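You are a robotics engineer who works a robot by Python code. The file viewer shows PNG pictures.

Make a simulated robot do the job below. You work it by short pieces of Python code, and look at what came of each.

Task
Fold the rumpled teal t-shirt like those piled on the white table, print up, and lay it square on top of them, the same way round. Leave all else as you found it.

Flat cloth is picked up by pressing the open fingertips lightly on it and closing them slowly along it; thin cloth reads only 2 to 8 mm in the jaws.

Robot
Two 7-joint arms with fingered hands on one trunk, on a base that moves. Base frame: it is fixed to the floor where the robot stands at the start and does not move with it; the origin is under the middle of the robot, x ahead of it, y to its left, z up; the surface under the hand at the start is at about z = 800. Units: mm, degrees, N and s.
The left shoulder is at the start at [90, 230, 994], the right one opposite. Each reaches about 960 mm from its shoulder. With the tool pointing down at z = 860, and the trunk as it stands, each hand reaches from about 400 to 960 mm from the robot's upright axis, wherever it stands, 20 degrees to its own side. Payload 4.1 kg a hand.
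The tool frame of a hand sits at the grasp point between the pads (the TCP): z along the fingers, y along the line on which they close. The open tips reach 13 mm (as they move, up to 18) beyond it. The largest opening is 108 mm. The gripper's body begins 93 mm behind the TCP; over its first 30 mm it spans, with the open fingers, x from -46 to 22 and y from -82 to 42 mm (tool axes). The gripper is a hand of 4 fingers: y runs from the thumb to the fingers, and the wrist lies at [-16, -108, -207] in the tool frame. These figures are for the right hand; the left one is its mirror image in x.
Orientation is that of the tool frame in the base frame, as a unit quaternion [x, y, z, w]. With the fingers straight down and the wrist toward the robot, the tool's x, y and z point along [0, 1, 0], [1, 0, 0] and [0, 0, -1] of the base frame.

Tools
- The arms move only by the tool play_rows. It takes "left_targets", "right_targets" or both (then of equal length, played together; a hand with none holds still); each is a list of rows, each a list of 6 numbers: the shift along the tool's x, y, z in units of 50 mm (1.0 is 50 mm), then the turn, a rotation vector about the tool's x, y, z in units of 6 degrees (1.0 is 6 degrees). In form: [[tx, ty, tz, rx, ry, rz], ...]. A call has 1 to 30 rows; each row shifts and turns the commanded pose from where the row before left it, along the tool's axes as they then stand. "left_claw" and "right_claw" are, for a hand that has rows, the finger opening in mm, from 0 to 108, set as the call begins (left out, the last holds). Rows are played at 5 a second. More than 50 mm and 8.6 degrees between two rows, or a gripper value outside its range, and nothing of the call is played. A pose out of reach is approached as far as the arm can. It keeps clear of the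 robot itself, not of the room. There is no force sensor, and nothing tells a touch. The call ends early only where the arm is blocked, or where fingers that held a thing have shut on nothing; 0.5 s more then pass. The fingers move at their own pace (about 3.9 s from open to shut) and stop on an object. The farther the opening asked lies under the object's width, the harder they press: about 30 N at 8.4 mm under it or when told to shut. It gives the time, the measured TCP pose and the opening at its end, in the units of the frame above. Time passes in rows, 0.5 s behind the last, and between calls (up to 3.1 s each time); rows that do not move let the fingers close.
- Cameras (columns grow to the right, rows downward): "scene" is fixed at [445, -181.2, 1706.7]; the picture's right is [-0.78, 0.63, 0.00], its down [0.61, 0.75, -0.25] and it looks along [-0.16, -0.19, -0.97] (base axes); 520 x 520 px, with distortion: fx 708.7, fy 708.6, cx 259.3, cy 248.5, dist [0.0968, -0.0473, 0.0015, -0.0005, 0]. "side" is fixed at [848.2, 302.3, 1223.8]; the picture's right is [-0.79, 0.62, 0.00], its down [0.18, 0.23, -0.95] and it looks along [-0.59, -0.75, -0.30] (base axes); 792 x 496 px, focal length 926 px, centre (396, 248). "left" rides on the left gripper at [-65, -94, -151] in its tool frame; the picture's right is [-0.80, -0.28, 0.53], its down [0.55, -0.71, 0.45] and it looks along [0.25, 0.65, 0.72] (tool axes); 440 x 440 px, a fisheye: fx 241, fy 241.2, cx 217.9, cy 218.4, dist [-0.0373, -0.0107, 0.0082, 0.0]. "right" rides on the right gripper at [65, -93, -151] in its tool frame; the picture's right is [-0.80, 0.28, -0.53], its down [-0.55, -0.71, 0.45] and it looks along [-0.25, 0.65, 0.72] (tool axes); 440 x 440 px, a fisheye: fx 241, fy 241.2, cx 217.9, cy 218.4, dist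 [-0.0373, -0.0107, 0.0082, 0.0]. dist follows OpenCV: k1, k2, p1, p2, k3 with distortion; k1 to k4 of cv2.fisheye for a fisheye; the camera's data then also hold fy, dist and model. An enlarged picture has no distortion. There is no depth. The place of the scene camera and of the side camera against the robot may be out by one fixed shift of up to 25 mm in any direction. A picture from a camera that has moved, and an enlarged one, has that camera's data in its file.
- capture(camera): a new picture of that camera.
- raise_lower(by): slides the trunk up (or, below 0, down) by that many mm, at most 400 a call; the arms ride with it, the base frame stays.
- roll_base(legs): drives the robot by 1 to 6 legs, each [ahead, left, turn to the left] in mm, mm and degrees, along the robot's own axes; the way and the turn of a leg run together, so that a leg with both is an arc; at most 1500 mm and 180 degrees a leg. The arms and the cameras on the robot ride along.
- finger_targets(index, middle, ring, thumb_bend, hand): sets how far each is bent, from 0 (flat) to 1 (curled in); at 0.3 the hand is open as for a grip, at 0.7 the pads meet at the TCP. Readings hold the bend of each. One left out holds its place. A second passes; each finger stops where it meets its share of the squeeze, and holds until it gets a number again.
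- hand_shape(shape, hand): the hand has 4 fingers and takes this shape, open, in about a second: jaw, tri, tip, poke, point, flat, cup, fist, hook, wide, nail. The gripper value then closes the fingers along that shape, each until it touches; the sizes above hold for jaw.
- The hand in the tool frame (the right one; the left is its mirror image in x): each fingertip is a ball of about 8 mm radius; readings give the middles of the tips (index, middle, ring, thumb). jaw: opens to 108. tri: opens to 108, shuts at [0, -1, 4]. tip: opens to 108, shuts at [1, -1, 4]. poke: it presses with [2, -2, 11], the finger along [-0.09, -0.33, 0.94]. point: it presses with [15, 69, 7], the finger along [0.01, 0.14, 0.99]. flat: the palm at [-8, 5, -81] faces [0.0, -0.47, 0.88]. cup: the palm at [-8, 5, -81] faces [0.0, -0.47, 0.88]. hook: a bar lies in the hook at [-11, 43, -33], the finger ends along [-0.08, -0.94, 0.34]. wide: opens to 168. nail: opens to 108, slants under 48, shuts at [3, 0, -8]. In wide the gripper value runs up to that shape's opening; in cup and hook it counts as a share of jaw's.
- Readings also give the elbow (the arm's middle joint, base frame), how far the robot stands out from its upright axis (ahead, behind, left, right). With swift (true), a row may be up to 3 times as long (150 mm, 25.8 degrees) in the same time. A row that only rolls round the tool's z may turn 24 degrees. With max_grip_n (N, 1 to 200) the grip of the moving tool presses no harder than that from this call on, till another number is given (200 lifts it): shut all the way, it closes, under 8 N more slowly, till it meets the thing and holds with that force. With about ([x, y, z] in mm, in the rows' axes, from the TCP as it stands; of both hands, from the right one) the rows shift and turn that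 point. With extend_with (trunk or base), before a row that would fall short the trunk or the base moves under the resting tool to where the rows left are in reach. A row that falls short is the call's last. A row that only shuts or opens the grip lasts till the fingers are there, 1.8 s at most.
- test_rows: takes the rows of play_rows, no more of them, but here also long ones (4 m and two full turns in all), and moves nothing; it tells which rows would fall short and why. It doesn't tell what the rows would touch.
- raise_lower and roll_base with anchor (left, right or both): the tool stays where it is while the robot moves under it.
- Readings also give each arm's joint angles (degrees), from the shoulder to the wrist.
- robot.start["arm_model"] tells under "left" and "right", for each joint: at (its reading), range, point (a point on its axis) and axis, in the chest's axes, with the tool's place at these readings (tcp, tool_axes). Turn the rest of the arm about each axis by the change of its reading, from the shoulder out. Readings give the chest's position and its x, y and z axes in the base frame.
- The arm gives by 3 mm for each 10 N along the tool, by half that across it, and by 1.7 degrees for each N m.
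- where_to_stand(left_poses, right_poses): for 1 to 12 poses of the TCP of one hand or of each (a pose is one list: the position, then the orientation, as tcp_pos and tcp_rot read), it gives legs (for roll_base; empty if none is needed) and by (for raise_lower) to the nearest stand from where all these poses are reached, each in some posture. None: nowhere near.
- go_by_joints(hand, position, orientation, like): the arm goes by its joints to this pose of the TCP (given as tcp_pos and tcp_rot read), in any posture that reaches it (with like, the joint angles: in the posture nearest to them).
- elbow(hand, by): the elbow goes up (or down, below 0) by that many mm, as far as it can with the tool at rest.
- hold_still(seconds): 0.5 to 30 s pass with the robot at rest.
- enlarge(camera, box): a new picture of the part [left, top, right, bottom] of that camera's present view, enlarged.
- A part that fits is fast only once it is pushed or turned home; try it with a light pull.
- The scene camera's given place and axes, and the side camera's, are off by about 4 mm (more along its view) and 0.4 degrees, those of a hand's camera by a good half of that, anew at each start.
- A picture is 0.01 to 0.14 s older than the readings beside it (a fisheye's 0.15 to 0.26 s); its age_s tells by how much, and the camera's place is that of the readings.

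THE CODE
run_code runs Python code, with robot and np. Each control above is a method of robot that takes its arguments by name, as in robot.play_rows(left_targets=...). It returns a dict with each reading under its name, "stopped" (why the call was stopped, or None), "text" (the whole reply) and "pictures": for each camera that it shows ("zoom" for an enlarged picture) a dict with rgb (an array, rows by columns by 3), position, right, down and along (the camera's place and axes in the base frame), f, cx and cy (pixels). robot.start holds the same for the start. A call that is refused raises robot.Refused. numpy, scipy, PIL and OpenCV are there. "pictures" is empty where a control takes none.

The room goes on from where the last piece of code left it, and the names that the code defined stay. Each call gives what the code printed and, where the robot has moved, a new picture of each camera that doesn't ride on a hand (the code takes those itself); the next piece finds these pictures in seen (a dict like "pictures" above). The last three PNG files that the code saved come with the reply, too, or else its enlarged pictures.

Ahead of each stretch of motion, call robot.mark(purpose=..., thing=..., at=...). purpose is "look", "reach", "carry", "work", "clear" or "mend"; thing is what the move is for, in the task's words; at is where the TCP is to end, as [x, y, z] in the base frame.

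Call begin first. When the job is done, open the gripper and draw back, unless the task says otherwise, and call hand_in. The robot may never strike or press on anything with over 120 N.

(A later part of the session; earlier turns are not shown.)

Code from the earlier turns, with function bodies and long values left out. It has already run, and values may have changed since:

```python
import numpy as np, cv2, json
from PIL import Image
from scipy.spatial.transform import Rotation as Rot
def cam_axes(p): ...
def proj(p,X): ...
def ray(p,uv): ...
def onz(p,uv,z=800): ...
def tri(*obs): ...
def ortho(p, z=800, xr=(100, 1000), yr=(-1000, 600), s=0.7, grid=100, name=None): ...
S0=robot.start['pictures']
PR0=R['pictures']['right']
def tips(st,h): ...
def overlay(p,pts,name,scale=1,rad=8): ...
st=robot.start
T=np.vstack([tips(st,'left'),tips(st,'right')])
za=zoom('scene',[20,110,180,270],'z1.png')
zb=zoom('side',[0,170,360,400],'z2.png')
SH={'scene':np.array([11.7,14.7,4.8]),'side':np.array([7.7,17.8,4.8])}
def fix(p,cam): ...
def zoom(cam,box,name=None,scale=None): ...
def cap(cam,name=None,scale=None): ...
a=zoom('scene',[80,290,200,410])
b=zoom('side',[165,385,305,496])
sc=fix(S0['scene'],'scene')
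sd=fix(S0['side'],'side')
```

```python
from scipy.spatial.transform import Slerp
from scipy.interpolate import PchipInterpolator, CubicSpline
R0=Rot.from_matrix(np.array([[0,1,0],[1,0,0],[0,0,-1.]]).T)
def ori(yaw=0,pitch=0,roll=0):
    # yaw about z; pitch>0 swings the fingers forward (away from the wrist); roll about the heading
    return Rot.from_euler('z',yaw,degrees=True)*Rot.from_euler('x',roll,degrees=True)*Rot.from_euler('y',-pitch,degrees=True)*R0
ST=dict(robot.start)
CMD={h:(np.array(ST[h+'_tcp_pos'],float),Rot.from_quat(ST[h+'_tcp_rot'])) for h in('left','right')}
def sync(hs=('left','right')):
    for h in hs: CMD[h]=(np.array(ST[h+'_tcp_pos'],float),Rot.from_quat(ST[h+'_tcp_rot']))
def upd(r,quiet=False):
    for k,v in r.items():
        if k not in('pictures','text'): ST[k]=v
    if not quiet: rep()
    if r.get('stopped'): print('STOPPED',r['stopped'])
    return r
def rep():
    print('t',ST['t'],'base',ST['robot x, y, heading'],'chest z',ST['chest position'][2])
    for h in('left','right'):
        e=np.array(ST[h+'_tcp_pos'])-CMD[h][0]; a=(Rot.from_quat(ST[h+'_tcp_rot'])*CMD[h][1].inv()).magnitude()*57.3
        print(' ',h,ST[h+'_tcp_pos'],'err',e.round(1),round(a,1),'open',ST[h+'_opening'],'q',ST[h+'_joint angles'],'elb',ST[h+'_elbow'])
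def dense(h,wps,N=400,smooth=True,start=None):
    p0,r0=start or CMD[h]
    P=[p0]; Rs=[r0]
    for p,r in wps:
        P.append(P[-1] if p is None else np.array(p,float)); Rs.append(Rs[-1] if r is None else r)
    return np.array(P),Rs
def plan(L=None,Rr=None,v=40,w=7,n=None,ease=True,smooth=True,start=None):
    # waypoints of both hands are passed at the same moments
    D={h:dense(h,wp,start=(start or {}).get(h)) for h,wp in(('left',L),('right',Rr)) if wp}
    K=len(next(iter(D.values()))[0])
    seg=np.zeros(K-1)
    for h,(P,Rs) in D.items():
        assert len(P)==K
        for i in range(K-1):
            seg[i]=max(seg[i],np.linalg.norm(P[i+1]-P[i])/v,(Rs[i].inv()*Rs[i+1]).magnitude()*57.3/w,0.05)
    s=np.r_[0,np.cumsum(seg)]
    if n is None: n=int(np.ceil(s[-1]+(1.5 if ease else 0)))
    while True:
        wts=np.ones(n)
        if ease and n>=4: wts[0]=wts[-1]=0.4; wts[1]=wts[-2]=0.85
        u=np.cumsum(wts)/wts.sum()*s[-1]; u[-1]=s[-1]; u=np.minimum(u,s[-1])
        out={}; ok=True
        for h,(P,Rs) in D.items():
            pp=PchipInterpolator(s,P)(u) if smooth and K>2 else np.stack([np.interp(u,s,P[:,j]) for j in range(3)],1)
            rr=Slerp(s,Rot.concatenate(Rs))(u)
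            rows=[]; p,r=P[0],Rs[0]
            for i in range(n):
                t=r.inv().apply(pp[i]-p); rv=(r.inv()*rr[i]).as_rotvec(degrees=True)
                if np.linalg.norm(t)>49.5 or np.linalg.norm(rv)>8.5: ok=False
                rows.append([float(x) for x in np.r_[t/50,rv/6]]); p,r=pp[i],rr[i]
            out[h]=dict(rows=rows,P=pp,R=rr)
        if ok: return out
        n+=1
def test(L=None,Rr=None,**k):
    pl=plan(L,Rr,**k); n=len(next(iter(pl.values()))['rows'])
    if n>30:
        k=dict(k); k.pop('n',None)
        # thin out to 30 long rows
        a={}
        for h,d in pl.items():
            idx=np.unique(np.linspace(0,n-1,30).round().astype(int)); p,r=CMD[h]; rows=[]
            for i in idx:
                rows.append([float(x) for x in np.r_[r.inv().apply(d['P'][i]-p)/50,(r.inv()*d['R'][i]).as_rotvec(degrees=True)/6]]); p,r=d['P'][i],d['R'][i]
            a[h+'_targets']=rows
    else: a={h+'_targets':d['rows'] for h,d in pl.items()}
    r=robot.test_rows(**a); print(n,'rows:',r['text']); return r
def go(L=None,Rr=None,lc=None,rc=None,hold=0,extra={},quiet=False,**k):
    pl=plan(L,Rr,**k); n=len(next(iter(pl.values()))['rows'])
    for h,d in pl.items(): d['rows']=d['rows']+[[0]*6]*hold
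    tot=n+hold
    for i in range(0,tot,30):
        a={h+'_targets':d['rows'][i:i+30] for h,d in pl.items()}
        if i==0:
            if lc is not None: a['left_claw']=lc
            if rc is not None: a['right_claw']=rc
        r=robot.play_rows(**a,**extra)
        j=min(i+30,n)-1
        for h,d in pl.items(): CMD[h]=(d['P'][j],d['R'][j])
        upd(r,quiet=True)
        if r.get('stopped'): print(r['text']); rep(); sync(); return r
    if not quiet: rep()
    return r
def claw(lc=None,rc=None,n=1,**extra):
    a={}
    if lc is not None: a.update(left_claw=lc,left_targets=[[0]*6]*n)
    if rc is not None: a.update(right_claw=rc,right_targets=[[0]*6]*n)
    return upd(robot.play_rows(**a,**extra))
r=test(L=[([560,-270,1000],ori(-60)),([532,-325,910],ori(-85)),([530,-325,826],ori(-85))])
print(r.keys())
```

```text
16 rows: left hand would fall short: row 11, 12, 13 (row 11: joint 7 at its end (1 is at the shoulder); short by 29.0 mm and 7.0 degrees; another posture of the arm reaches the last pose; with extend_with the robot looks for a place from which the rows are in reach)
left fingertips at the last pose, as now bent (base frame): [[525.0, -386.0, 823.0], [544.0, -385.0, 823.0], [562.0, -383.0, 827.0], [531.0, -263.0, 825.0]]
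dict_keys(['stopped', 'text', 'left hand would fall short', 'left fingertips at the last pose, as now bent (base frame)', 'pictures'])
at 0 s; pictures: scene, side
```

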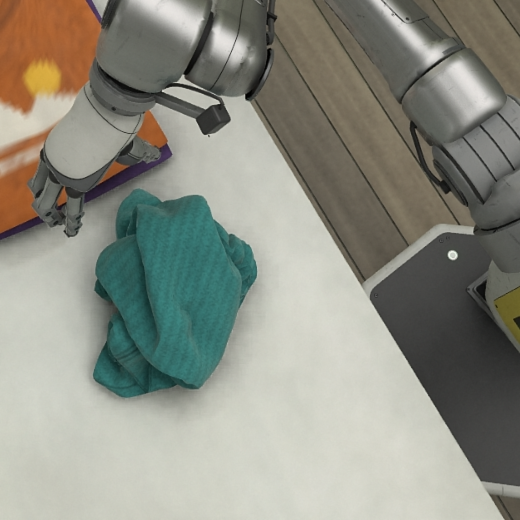

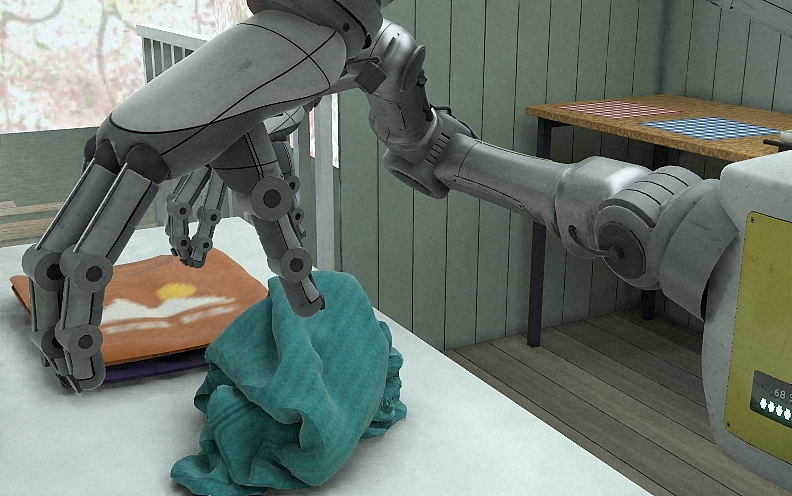

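```python
AM=robot.start['arm_model']
def chest(st=None):
    st=st or ST
    return np.array(st['chest position'],float),np.array(st['chest axes'],float).T
def rodr(a,t):
    K=np.array([[0,-a[2],a[1]],[a[2],0,-a[0]],[-a[1],a[0],0]]); return np.eye(3)+np.sin(t)*K+(1-np.cos(t))*K@K
def fk(h,q,ch=None):
    m=AM[h]; c,C=ch or chest()
    Rm=C.copy(); t=c.copy(); pts=[]; axs=[]
    for i in range(7):
        a=np.array(m['axis'][i]); a=a/np.linalg.norm(a); p=np.array(m['point'][i])
        pts.append(Rm@p+t); axs.append(Rm@a)
        Ri=rodr(a,np.radians(q[i]-m['at'][i])); t=t+Rm@(p-Ri@p); Rm=Rm@Ri
    return Rm@np.array(m['tcp'])+t, Rm@np.array(m['tool_axes']).T, np.array(pts), np.array(axs)
def ik(h,p,r,q0,ch=None,it=100,centre=0.0):
    q=np.array(q0,float); rg=np.array(AM[h]['range']); Rt=r.as_matrix()
    for _ in range(it):
        P,Rm,pts,axs=fk(h,q,ch)
        e=np.r_[np.array(p)-P,200*Rot.from_matrix(Rt@Rm.T).as_rotvec()]
        if np.linalg.norm(e)<0.3: break
        J=np.vstack([np.cross(axs,P-pts).T,200*axs.T])
        e=e*min(1,60/np.linalg.norm(e))
        free=np.ones(7,bool)
        for _ in range(3):
            Jf=J*free; dq=Jf.T@np.linalg.solve(Jf@Jf.T+100*np.eye(6),e)
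            qn=q+np.degrees(dq); hit=((qn<rg[:,0]+2)&(dq<0))|((qn>rg[:,1]-2)&(dq>0))
            if not (hit&free).any(): break
            free&=~hit
        q=np.clip(qn,rg[:,0]+2,rg[:,1]-2)
    P,Rm,pts,axs=fk(h,q,ch)
    return q,np.linalg.norm(np.r_[np.array(p)-P,200*Rot.from_matrix(Rt@Rm.T).as_rotvec()]),pts
np.set_printoptions(precision=1,suppress=True,linewidth=150)
for h in('left','right'):
    P,Rm,pts,axs=fk(h,ST[h+'_joint angles']); print(h,P); print(pts); print(((pts-P)@Rm)[4:]); print(np.array2string((axs@Rm)[4:],precision=2))
for yaw in (-85,-60,-30,0,30,60,90):
    q=ST['left_joint angles']
    pl=plan(L=[([560,-270,1000],ori(yaw*.7)),([530,-325,826],ori(yaw))])
    for p,r in zip(pl['left']['P'],pl['left']['R']): q,e,pts=ik('left',p,r,q)
    print(yaw,q,round(e,1),pts[3])
```

```text
left [ 666.9  -73.3 1061. ]
[[  70.   165.7  964. ]
 [  89.6  230.   993.6]
 [ 190.7  240.6 1047.1]
 [ 427.6  233.8 1176.2]
 [ 499.3  164.6 1223.2]
 [ 558.4  -57.2 1267.8]
 [ 591.5  -57.2 1223.9]]
[[ 238.  -167.2 -162.5]
 [  16.2 -108.2 -207. ]
 [  16.2  -75.1 -163. ]]
[[ 0.82 -0.45  0.34]
 [ 0.57  0.66 -0.5 ]
 [ 0.   -0.6  -0.8 ]]
right [ 416.6 -469.9  959.9]
[[  70.  -165.6  963.9]
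 [  63.2 -238.9  964.9]
 [  52.1 -353.2  964.6]
 [  51.  -622.4  983.1]
 [ 132.8 -579.2 1042.9]
 [ 307.8 -485.9 1166.6]
 [ 341.1 -486.  1122.8]]
[[-109.  -283.8  -83.6]
 [ -16.2 -108.3 -207. ]
 [ -16.2  -75.1 -163.1]]
[[ 0.64  0.63 -0.44]
 [-0.77  0.51 -0.38]
 [-0.    0.6   0.8 ]]
-85 [  94.9   20.6  -66.4   67.7 -100.7   53.3 -165.5] 202.8 [ 473.1  213.1 1027.9]
-60 [  98.1    4.6  -67.5   63.5 -100.7   60.2 -159.1] 0.0 [ 453.5  106.3 1015.7]
-30 [ 106.8    2.   -73.9   64.7 -109.3   69.3 -120.1] 0.0 [ 434.5   74.  1060.2]
0 [ 113.2   -5.6  -77.2   54.9 -108.6   83.6  -94.6] 0.0 [ 400.7   19.9 1075.5]
30 [ 117.4  -17.1  -77.8   32.8 -105.2   97.6  -79.9] 0.0 [ 351.6  -43.1 1059.8]
60 [ 131.1  -19.  -139.9   25.3  -24.5   92.2  -70.4] 52.2 [ 326.2  -55.3 1095.7]
90 [ 116.7  -11.1 -103.7   14.   -53.2  111.6  -40.4] 125.0 [ 381.1  -10.  1064.6]
at 0 s; pictures: none, as the robot has not moved
```

```python
q0=np.array(ST['left_joint angles'])
qa=q0.copy(); qa[4]+=180; qa[5]*=-1; qa[6]+=180
pre=np.array([540,-318,930.]); rg=ori(-85)
q,e,pts=ik('left',pre,rg,qa); print(q,e,pts[3])
q2,e,pts=ik('left',[530,-325,826],rg,q); print(q2,e,pts[3])
for t in np.linspace(0,1,11):
    P,Rm,pts,axs=fk('left',q0+(q-q0)*t); print(round(t,1),P,'wrist',pts[5],'z',np.array2string(Rm[:,2],precision=2),'cam',P+Rm@np.array([-65,-94,-151]))
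print(robot.where_to_stand(left_poses=[[530,-325,826]+list(rg.as_quat())])['text'])
```

```text
[102.7   6.8 -59.1  74.6  92.4 -66.4   5.3] 0.04207684142977094 [ 450.1  110.9 1054.4]
[ 94.6   5.2 -66.7  80.2  84.2 -59.    9.4] 0.015615577631307942 [458.  116.9 994.4]
0.0 [ 666.9  -73.3 1061. ] wrist [ 558.4  -57.2 1267.8] z [ 0. -0. -1.] cam [ 572.7 -138.4 1211.8]
0.1 [ 600.4 -192.6 1075.2] wrist [ 539.7  -75.7 1268.7] z [-0.21 -0.43 -0.87] cam [ 539.7 -174.2 1253.6]
0.2 [ 532.5 -279.6 1135.7] wrist [ 527.4  -89.3 1271.9] z [-0.45 -0.74 -0.5 ] cam [ 530.4 -184.9 1299.7]
0.3 [ 496.2 -326.6 1223.2] wrist [ 522.7  -99.8 1274.6] z [-0.51 -0.86  0.03] cam [ 549.6 -178.8 1328.9]
0.4 [ 509.6 -340.8 1304.2] wrist [ 525.2 -109.1 1274. ] z [-0.3  -0.81  0.51] cam [ 586.2 -168.9 1325.3]
0.5 [ 566.8 -338.  1344.1] wrist [ 533.  -119.3 1267.8] z [ 0.13 -0.67  0.73] cam [ 619.3 -165.5 1286.3]
0.6 [ 639.8 -333.9 1322.9] wrist [ 543.5 -131.8 1254.5] z [ 0.6  -0.54  0.59] cam [ 629.4 -172.4 1224.6]
0.7 [ 692.  -335.7 1243.1] wrist [ 553.4 -147.3 1233.5] z [ 0.89 -0.44  0.15] cam [ 609.3 -186.4 1161. ]
0.8 [ 694.8 -340.3 1128.4] wrist [ 559.1 -165.9 1205.6] z [ 0.84 -0.35 -0.41] cam [ 565.8 -202.5 1113.2]
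0.9 [ 639.4 -337.9 1013.5] wrist [ 557.5 -186.8 1172.5] z [ 0.5  -0.22 -0.84] cam [ 514.1 -217.1 1088.1]
1.0 [ 540. -318.  930.] wrist [ 546.6 -208.8 1136.9] z [ 0. -0. -1.] cam [ 467. -230. 1081.]
legs: [[75.0, 0.0, 0.0]]
by: 0.0
at 0 s; pictures: scene, side
```

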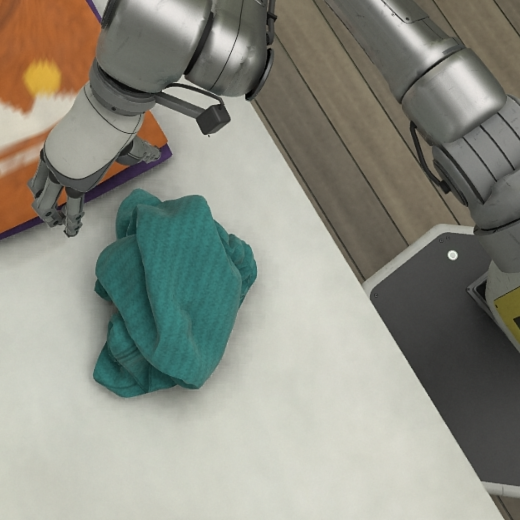

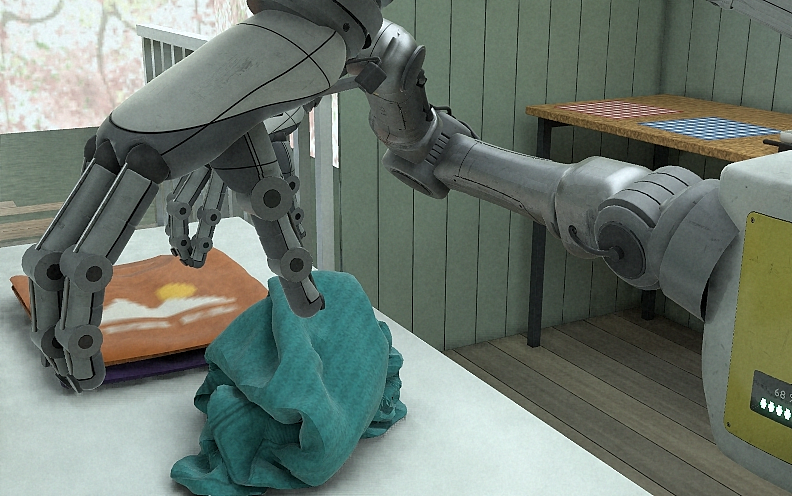

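```python
robot.mark(purpose='reach',thing='shoulder of the teal t-shirt',at=[530,-325,826])
try:
    r=robot.go_by_joints(hand='left',position=[float(x) for x in pre],orientation=[float(x) for x in rg.as_quat()],like=[float(x) for x in q])
    CMD['left']=(pre.copy(),rg); upd(r); print(r['text'][:300])
    pl1=cap('left','left.png',2)
except robot.Refused as e: print('refused',e)
```

```text
t 5.2 base [0.1, -0.6, -0.0] chest z 963.6
  left [540.8, -317.9, 930.3] err [0.8 0.1 0.3] 0.3 open 107.6 q [102.2, 7.1, -58.2, 75.8, 91.2, -67.3, 6.0] elb [452.0, 114.0, 1052.0]
  right [419.6, -472.2, 957.3] err [-0.2 -0.2 -0.1] 0.0 open 107.8 q [-18.1, 89.1, 54.9, 134.3, 92.7, -88.2, 39.7] elb [51.0, -622.0, 984.0]
t: 5.2
left_tcp_pos: [540.8, -317.9, 930.3]
left_tcp_rot: [0.999, 0.044, 0.002, -0.001]
left_opening: 107.6
left_shape: jaw
left_bend: [0.3, 0.3, 0.3, 0.3]
left_fingertips: [[-9.3, 60.6, 4.5], [9.9, 62.4, 4.3], [28.0, 62.8, -0.3], [7.8, -61.0, 2.4]]
left_joint angles: [102.2, 7.1, -58.2, 75.8, 91.2,
at 5 s; pictures: scene, side, left.png
```

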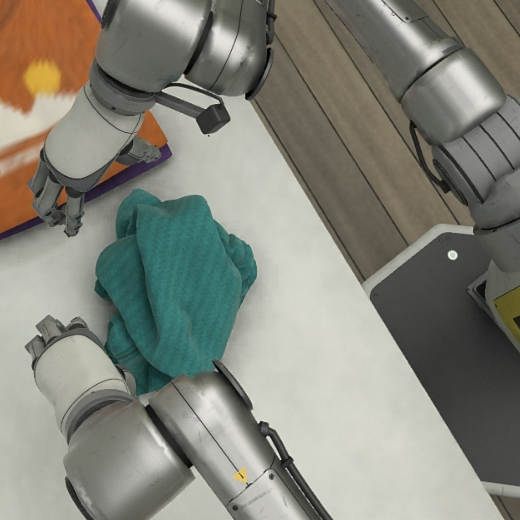

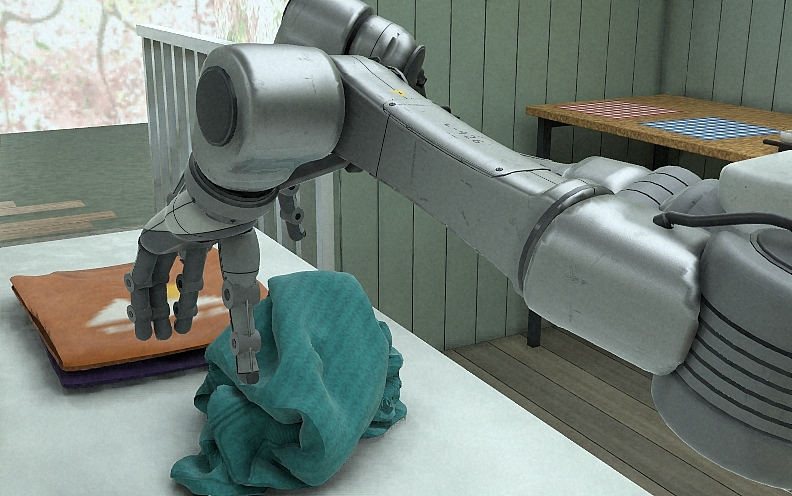

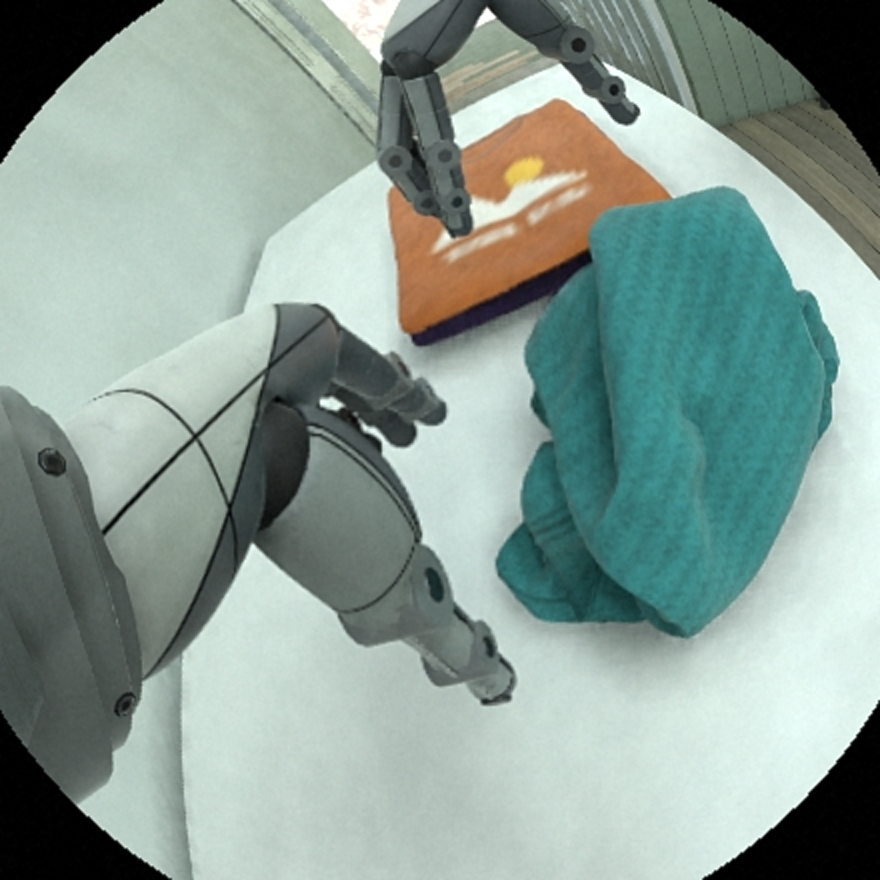

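```python
za=zoom('left',[240,205,335,320],'z1.png',2); zb=zoom('left',[185,40,345,180],'z2.png',2); zc=zoom('side',[0,235,290,400],'z3.png',1.4)
b2=zoom('side',[165,385,305,496])
```

```text
at 5 s; pictures: z1.png, z2.png, z3.png
```

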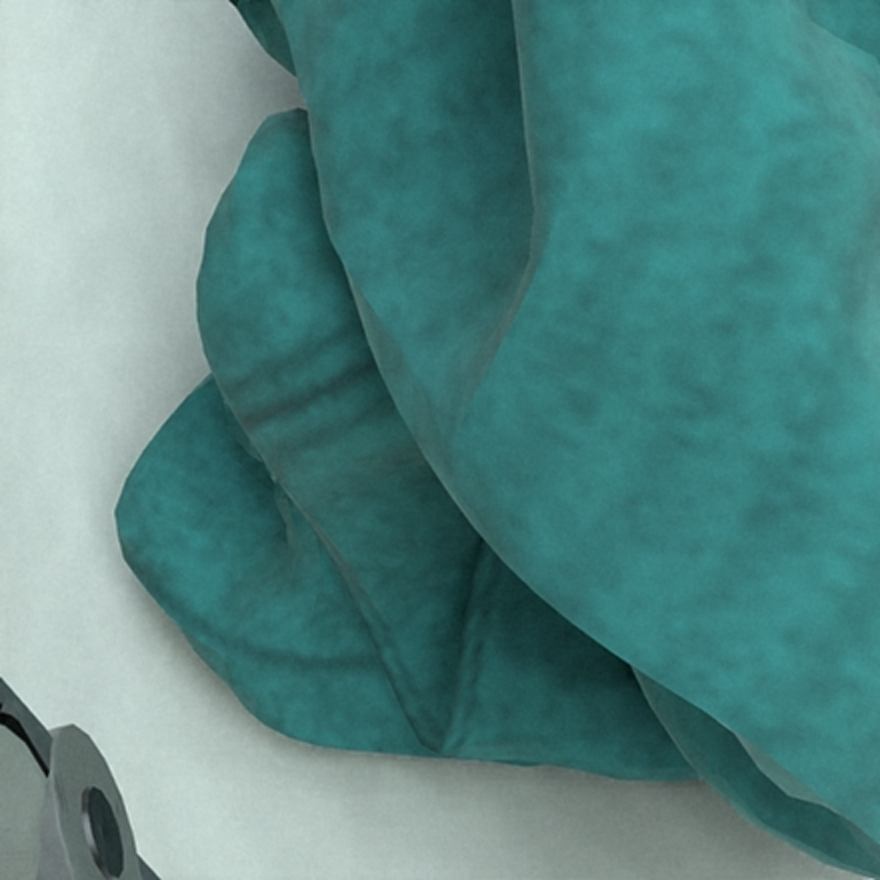

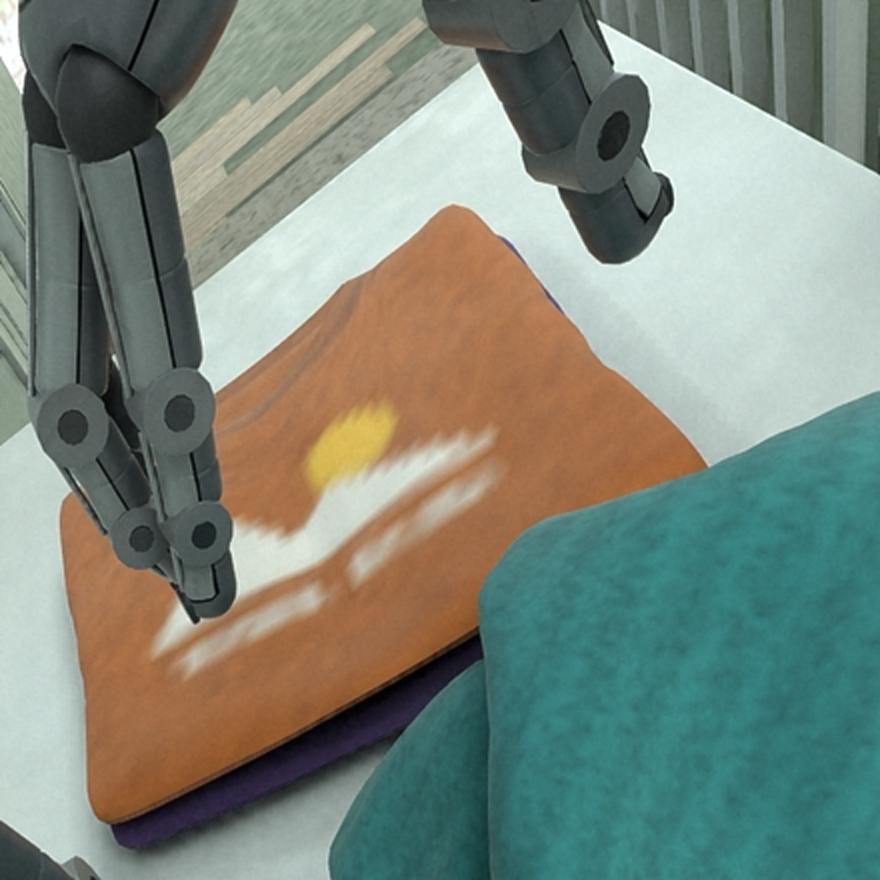

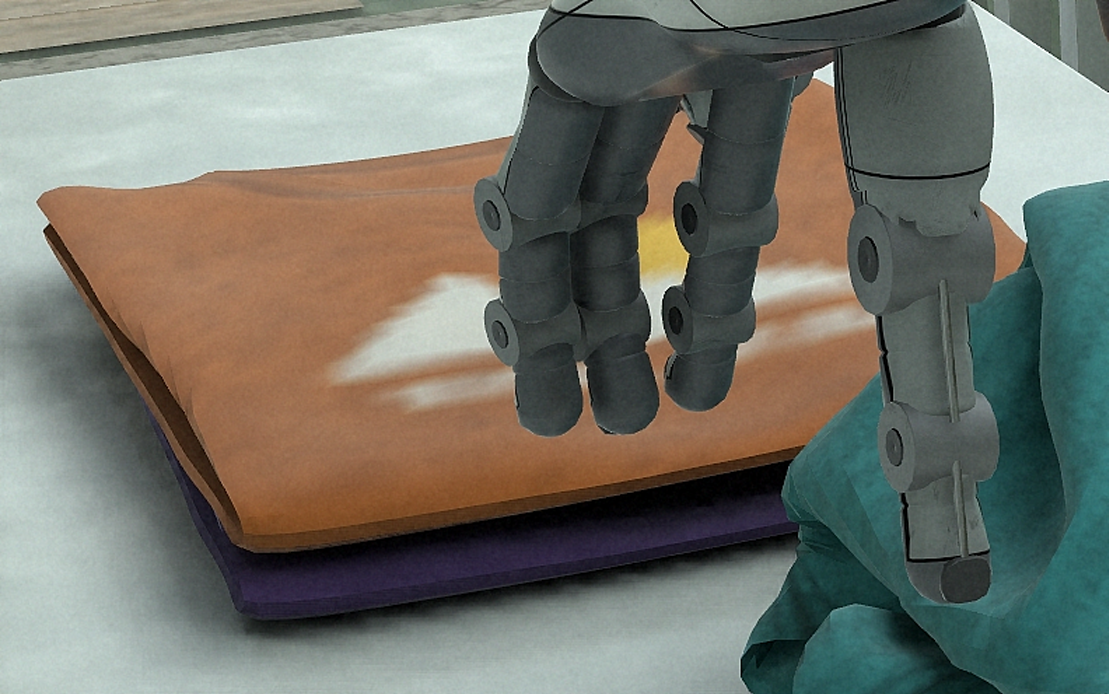

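```python
print('tip',tri((za,(440,750)),(b,(420,443)),(a,(290,442))))
print('neck',tri((za,(240,405)),(b,(290,195)),(a,(160,300))))
print('seamtop',tri((za,(485,540)),(a,(300,320))))
print('low',tri((za,(117,515)),(b,(110,395)),(a,(60,370))))
print('overhang',tri((za,(450,480)),(a,(300,310))), 'corner', tri((pl1,(685,635)),(sc,(196,388)),(sd,(320,485))))
print('far fold',tri((zb,(102,820)),(zc,(250,548))))
print('far collar',tri((zb,(65,500)),(zc,(42,196))))
print('near collar',tri((zb,(455,207)),(zc,(818,82)),(PR0,(318,430))))
print('purple far fold',tri((zb,(128,847)),(zc,(245,615))))
for z in(830,835): print(onz(sc,(167,141),z),onz(PR0,(173,383),z))
print('table corner',tri((zb,(600,22)),(zc,(975,3))))
```

```text
tip (array([ 533.3, -293.5,  806. ]), [8.147185935773074, 7.151962524492473, 2.744854426208299])
neck (array([ 534.6, -345.1,  836.9]), [6.74274317096621, 4.578039441042812, 4.49370031867375])
seamtop (array([ 510.4, -322.9,  786.3]), [3.6060202983125134, 3.6060202983127527])
low (array([ 572.8, -352.4,  803.1]), [5.211156402520151, 3.6245138515127846, 3.1882420498816972])
overhang (array([ 504.8, -316.5,  838.2]), [4.31982288623455, 4.319822886234551]) corner (array([ 481. , -258. ,  804.6]), [7.141391669732723, 4.1861161507214515, 3.513078007924193])
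far fold (array([ 580.5, -596.3,  814.9]), [1.1679752541172457, 1.167975254117316])
far collar (array([ 538.6, -928.8,  817.9]), [0.37985163813405204, 0.37985163813402034])
near collar (array([ 274.8, -843.3,  833.6]), [7.938387364378131, 4.666412073999947, 3.549466641264479])
purple far fold (array([ 581.9, -598.8,  792.2]), [3.4835617885744568, 3.4835617885746597])
[ 317.3 -535.1  830. ] [ 322.3 -528.2  830. ]
[ 318.1 -533.1  835. ] [ 322.3 -526.   835. ]
table corner (array([   21.2, -1184.2,   738.4]), [1.2103001137330576, 1.2103001137329472])
at 5 s; pictures: none, as the robot has not moved
```

```python
rg=ori(-90,8)
test(L=[([531,-326,875],rg),([523,-328,823],rg)],v=20)
go(L=[([531,-326,875],rg),([523,-328,823],rg)],v=20,lc=68)
za=zoom('left',[170,170,330,330],'z1.png',2); zb=zoom('side',[140,330,340,496],'z2.png')
```

```text
7 rows: every row is in reach
left fingertips at the last pose, as now bent (base frame): [[514.0, -389.0, 827.0], [533.0, -390.0, 828.0], [551.0, -390.0, 832.0], [530.0, -268.0, 812.0]]
t 6.9 base [0.1, -0.6, -0.0] chest z 963.0
  left [523.3, -327.6, 823.4] err [0.3 0.4 0.4] 0.2 open 67.7 q [88.8, 7.4, -63.7, 85.9, 81.7, -54.3, 5.0] elb [465.0, 143.0, 962.0]
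  right [419.7, -472.3, 957.2] err [-0.1 -0.3 -0.2] 0.2 open 107.8 q [-18.0, 89.1, 55.0, 134.3, 92.8, -88.3, 39.7] elb [51.0, -622.0, 983.0]
at 7 s; pictures: scene, side, z1.png, z2.png
```

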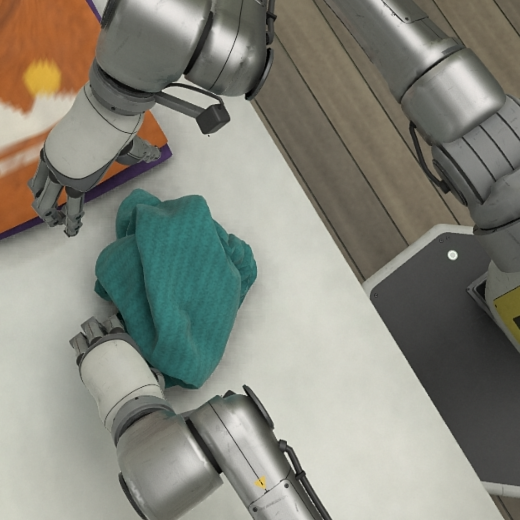

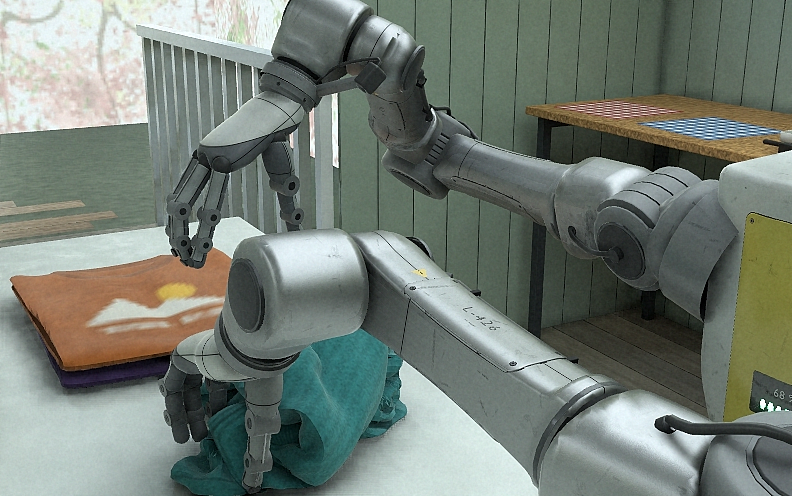

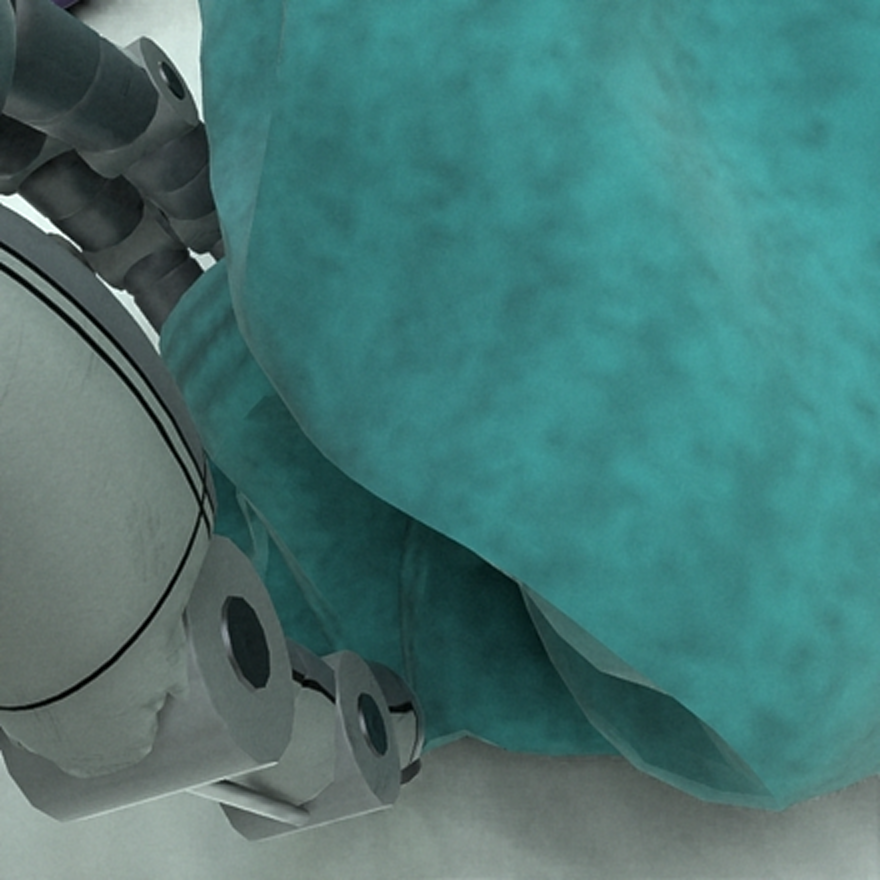

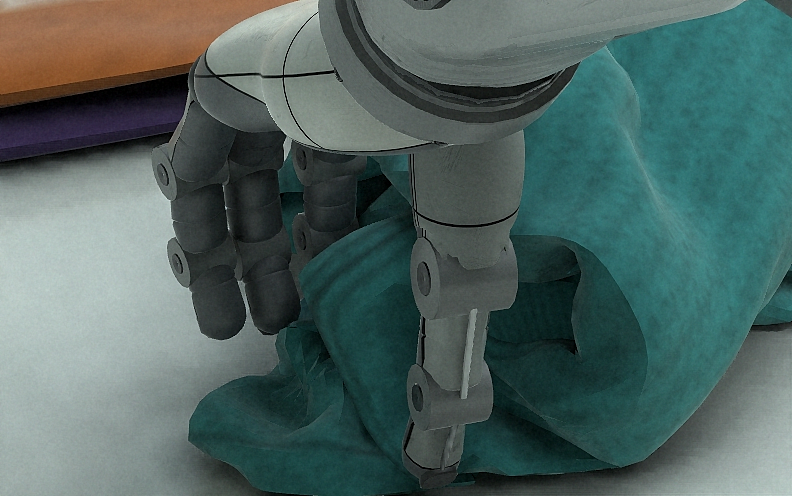

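```python
claw(lc=0,n=13)
print(ST['left_fingertips'])
za=zoom('left',[170,170,330,330],'z1.png',2); zb=zoom('side',[140,330,340,496],'z2.png')
```

```text
t 12.8 base [0.1, -0.6, -0.0] chest z 963.1
  left [523.4, -327.5, 823.8] err [0.4 0.5 0.8] 0.2 open 0.0 q [88.8, 7.4, -63.7, 85.9, 81.7, -54.3, 5.0] elb [465.0, 143.0, 962.0]
  right [419.6, -472.2, 957.3] err [-0.2 -0.2 -0.1] 0.0 open 107.8 q [-18.1, 89.1, 54.9, 134.3, 92.8, -88.2, 39.7] elb [51.0, -622.0, 983.0]
[[-10.1, 4.3, 5.3], [13.1, 4.6, 5.3], [27.3, 0.4, 0.0], [-0.1, -13.9, 4.2]]
at 13 s; pictures: scene, side, z1.png, z2.png
```

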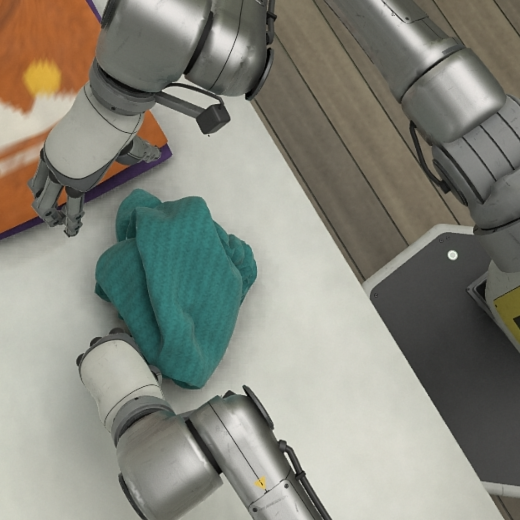

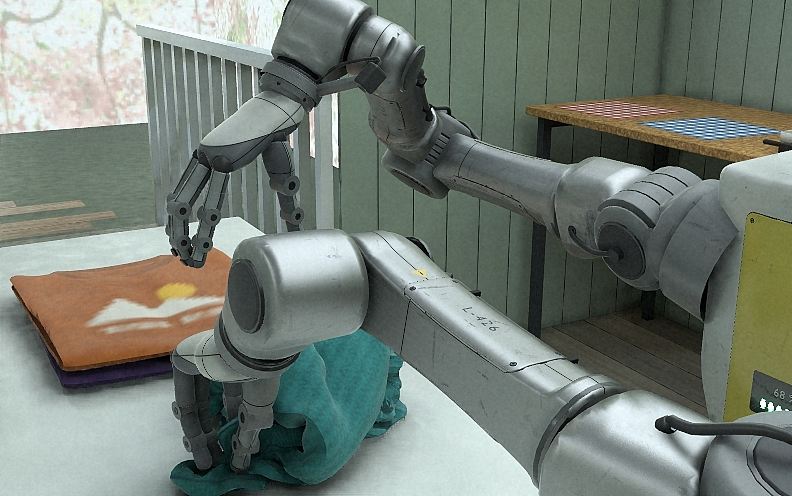

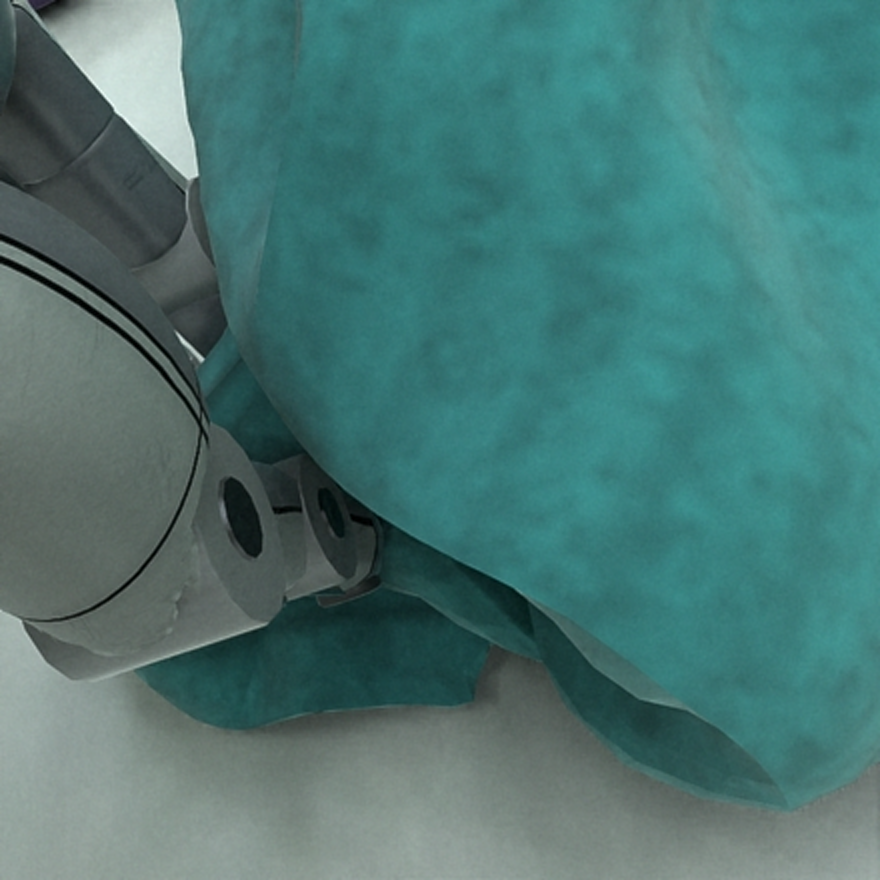

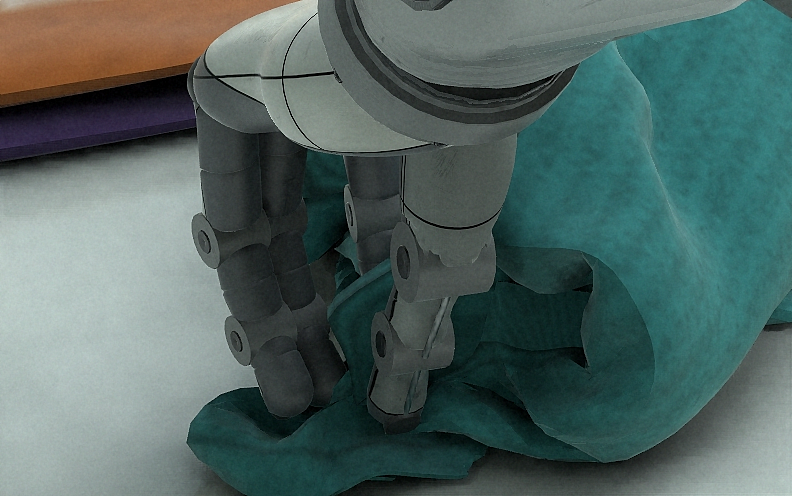

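```python
wp=[([545,-315,880],ori(-88,10)),([600,-200,1150],ori(-65,35)),([600,-130,1400],ori(-50,55))]
r=test(L=wp,v=35)
if 'every row' in r['text']:
    robot.mark(purpose='work',thing='teal t-shirt, lifted by one shoulder to hang out',at=[600,-130,1400])
    go(L=wp,v=35,hold=3); print(ST['left_fingertips'])
    pl=cap('left','left.png',2); pr=cap('right','right.png',2)
```

```text
20 rows: every row is in reach
left fingertips at the last pose, as now bent (base frame): [[596.0, -141.0, 1400.0], [615.0, -126.0, 1401.0], [621.0, -113.0, 1400.0], [597.0, -126.0, 1386.0]]
t 18.7 base [0.1, -0.6, -0.0] chest z 964.1
  left [599.7, -130.6, 1399.8] err [-0.3 -0.6 -0.2] 0.2 open 0.0 q [110.9, 35.2, -37.0, 88.9, 58.9, -55.9, 44.1] elb [427.0, 280.0, 1171.0]
  right [419.6, -472.3, 957.2] err [-0.2 -0.3 -0.2] 0.0 open 107.8 q [-18.1, 88.9, 54.8, 134.3, 92.6, -88.2, 39.5] elb [51.0, -623.0, 983.0]
[[-13.8, 7.5, 6.9], [11.5, -4.8, -0.1], [26.7, -2.0, 0.6], [-1.4, -5.9, 2.9]]
at 21 s; pictures: scene, side, left.png, right.png
```

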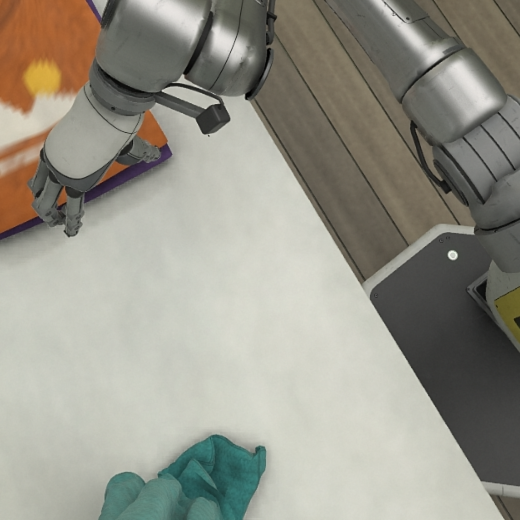

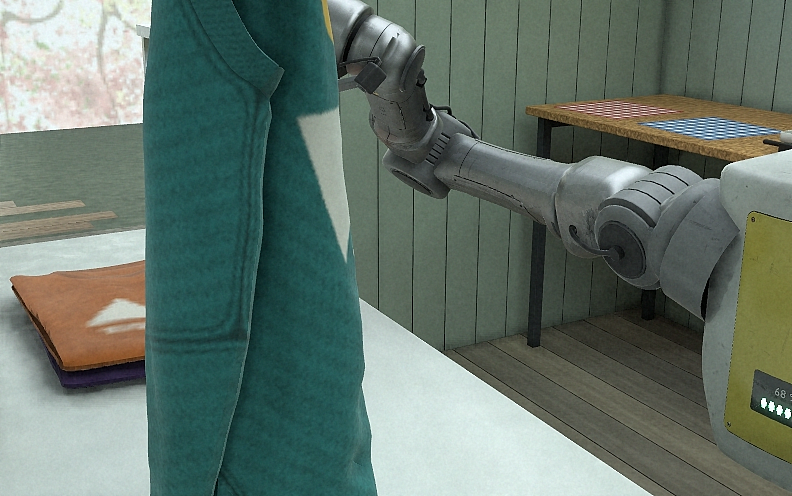

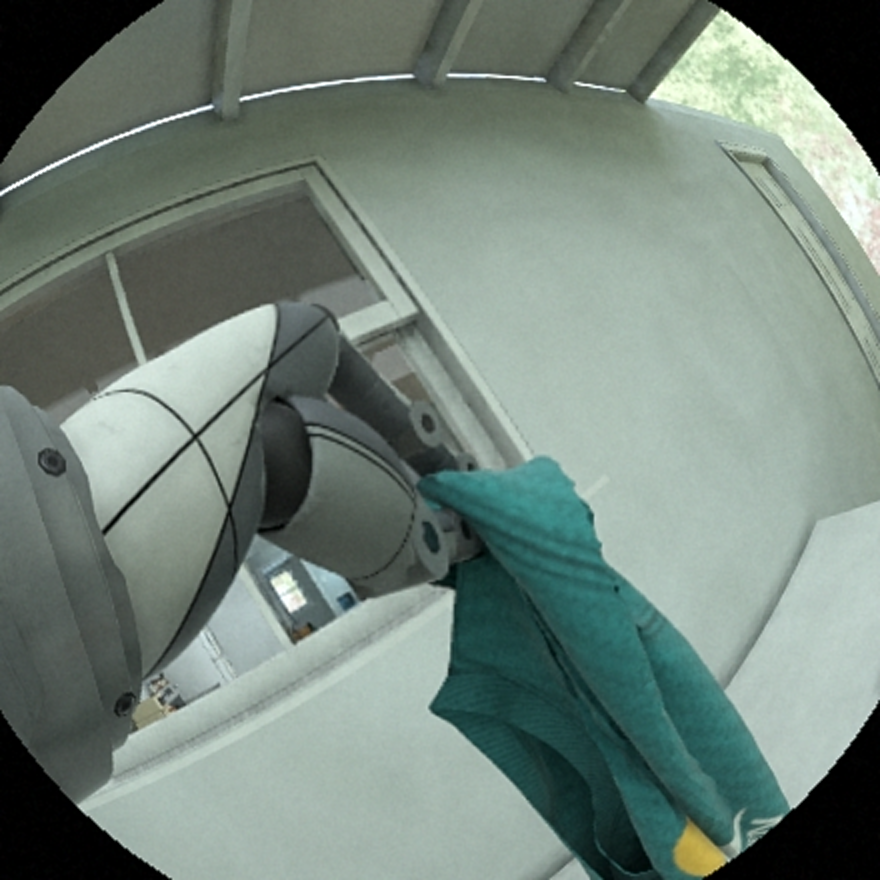

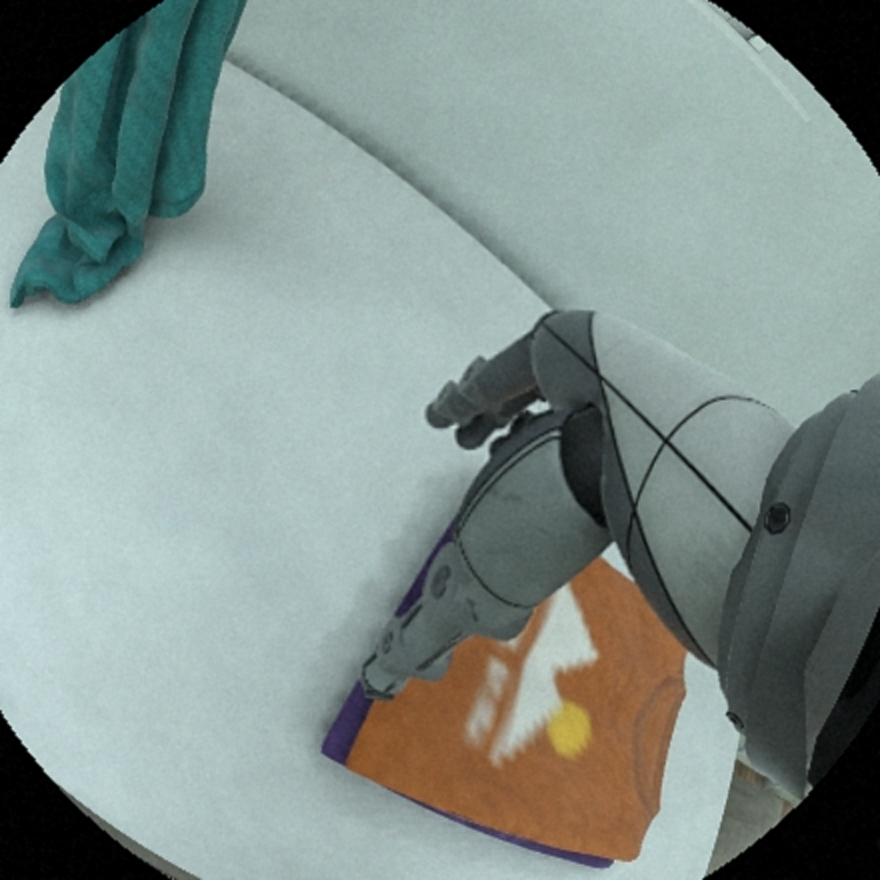

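```python
za=zoom('left',[195,210,420,440],'z1.png',2); zb=zoom('side',[60,0,460,400],'z2.png',1.5); zc=zoom('right',[0,0,140,160],'z3.png',2)
```

```text
at 22 s; pictures: z1.png, z2.png, z3.png
```

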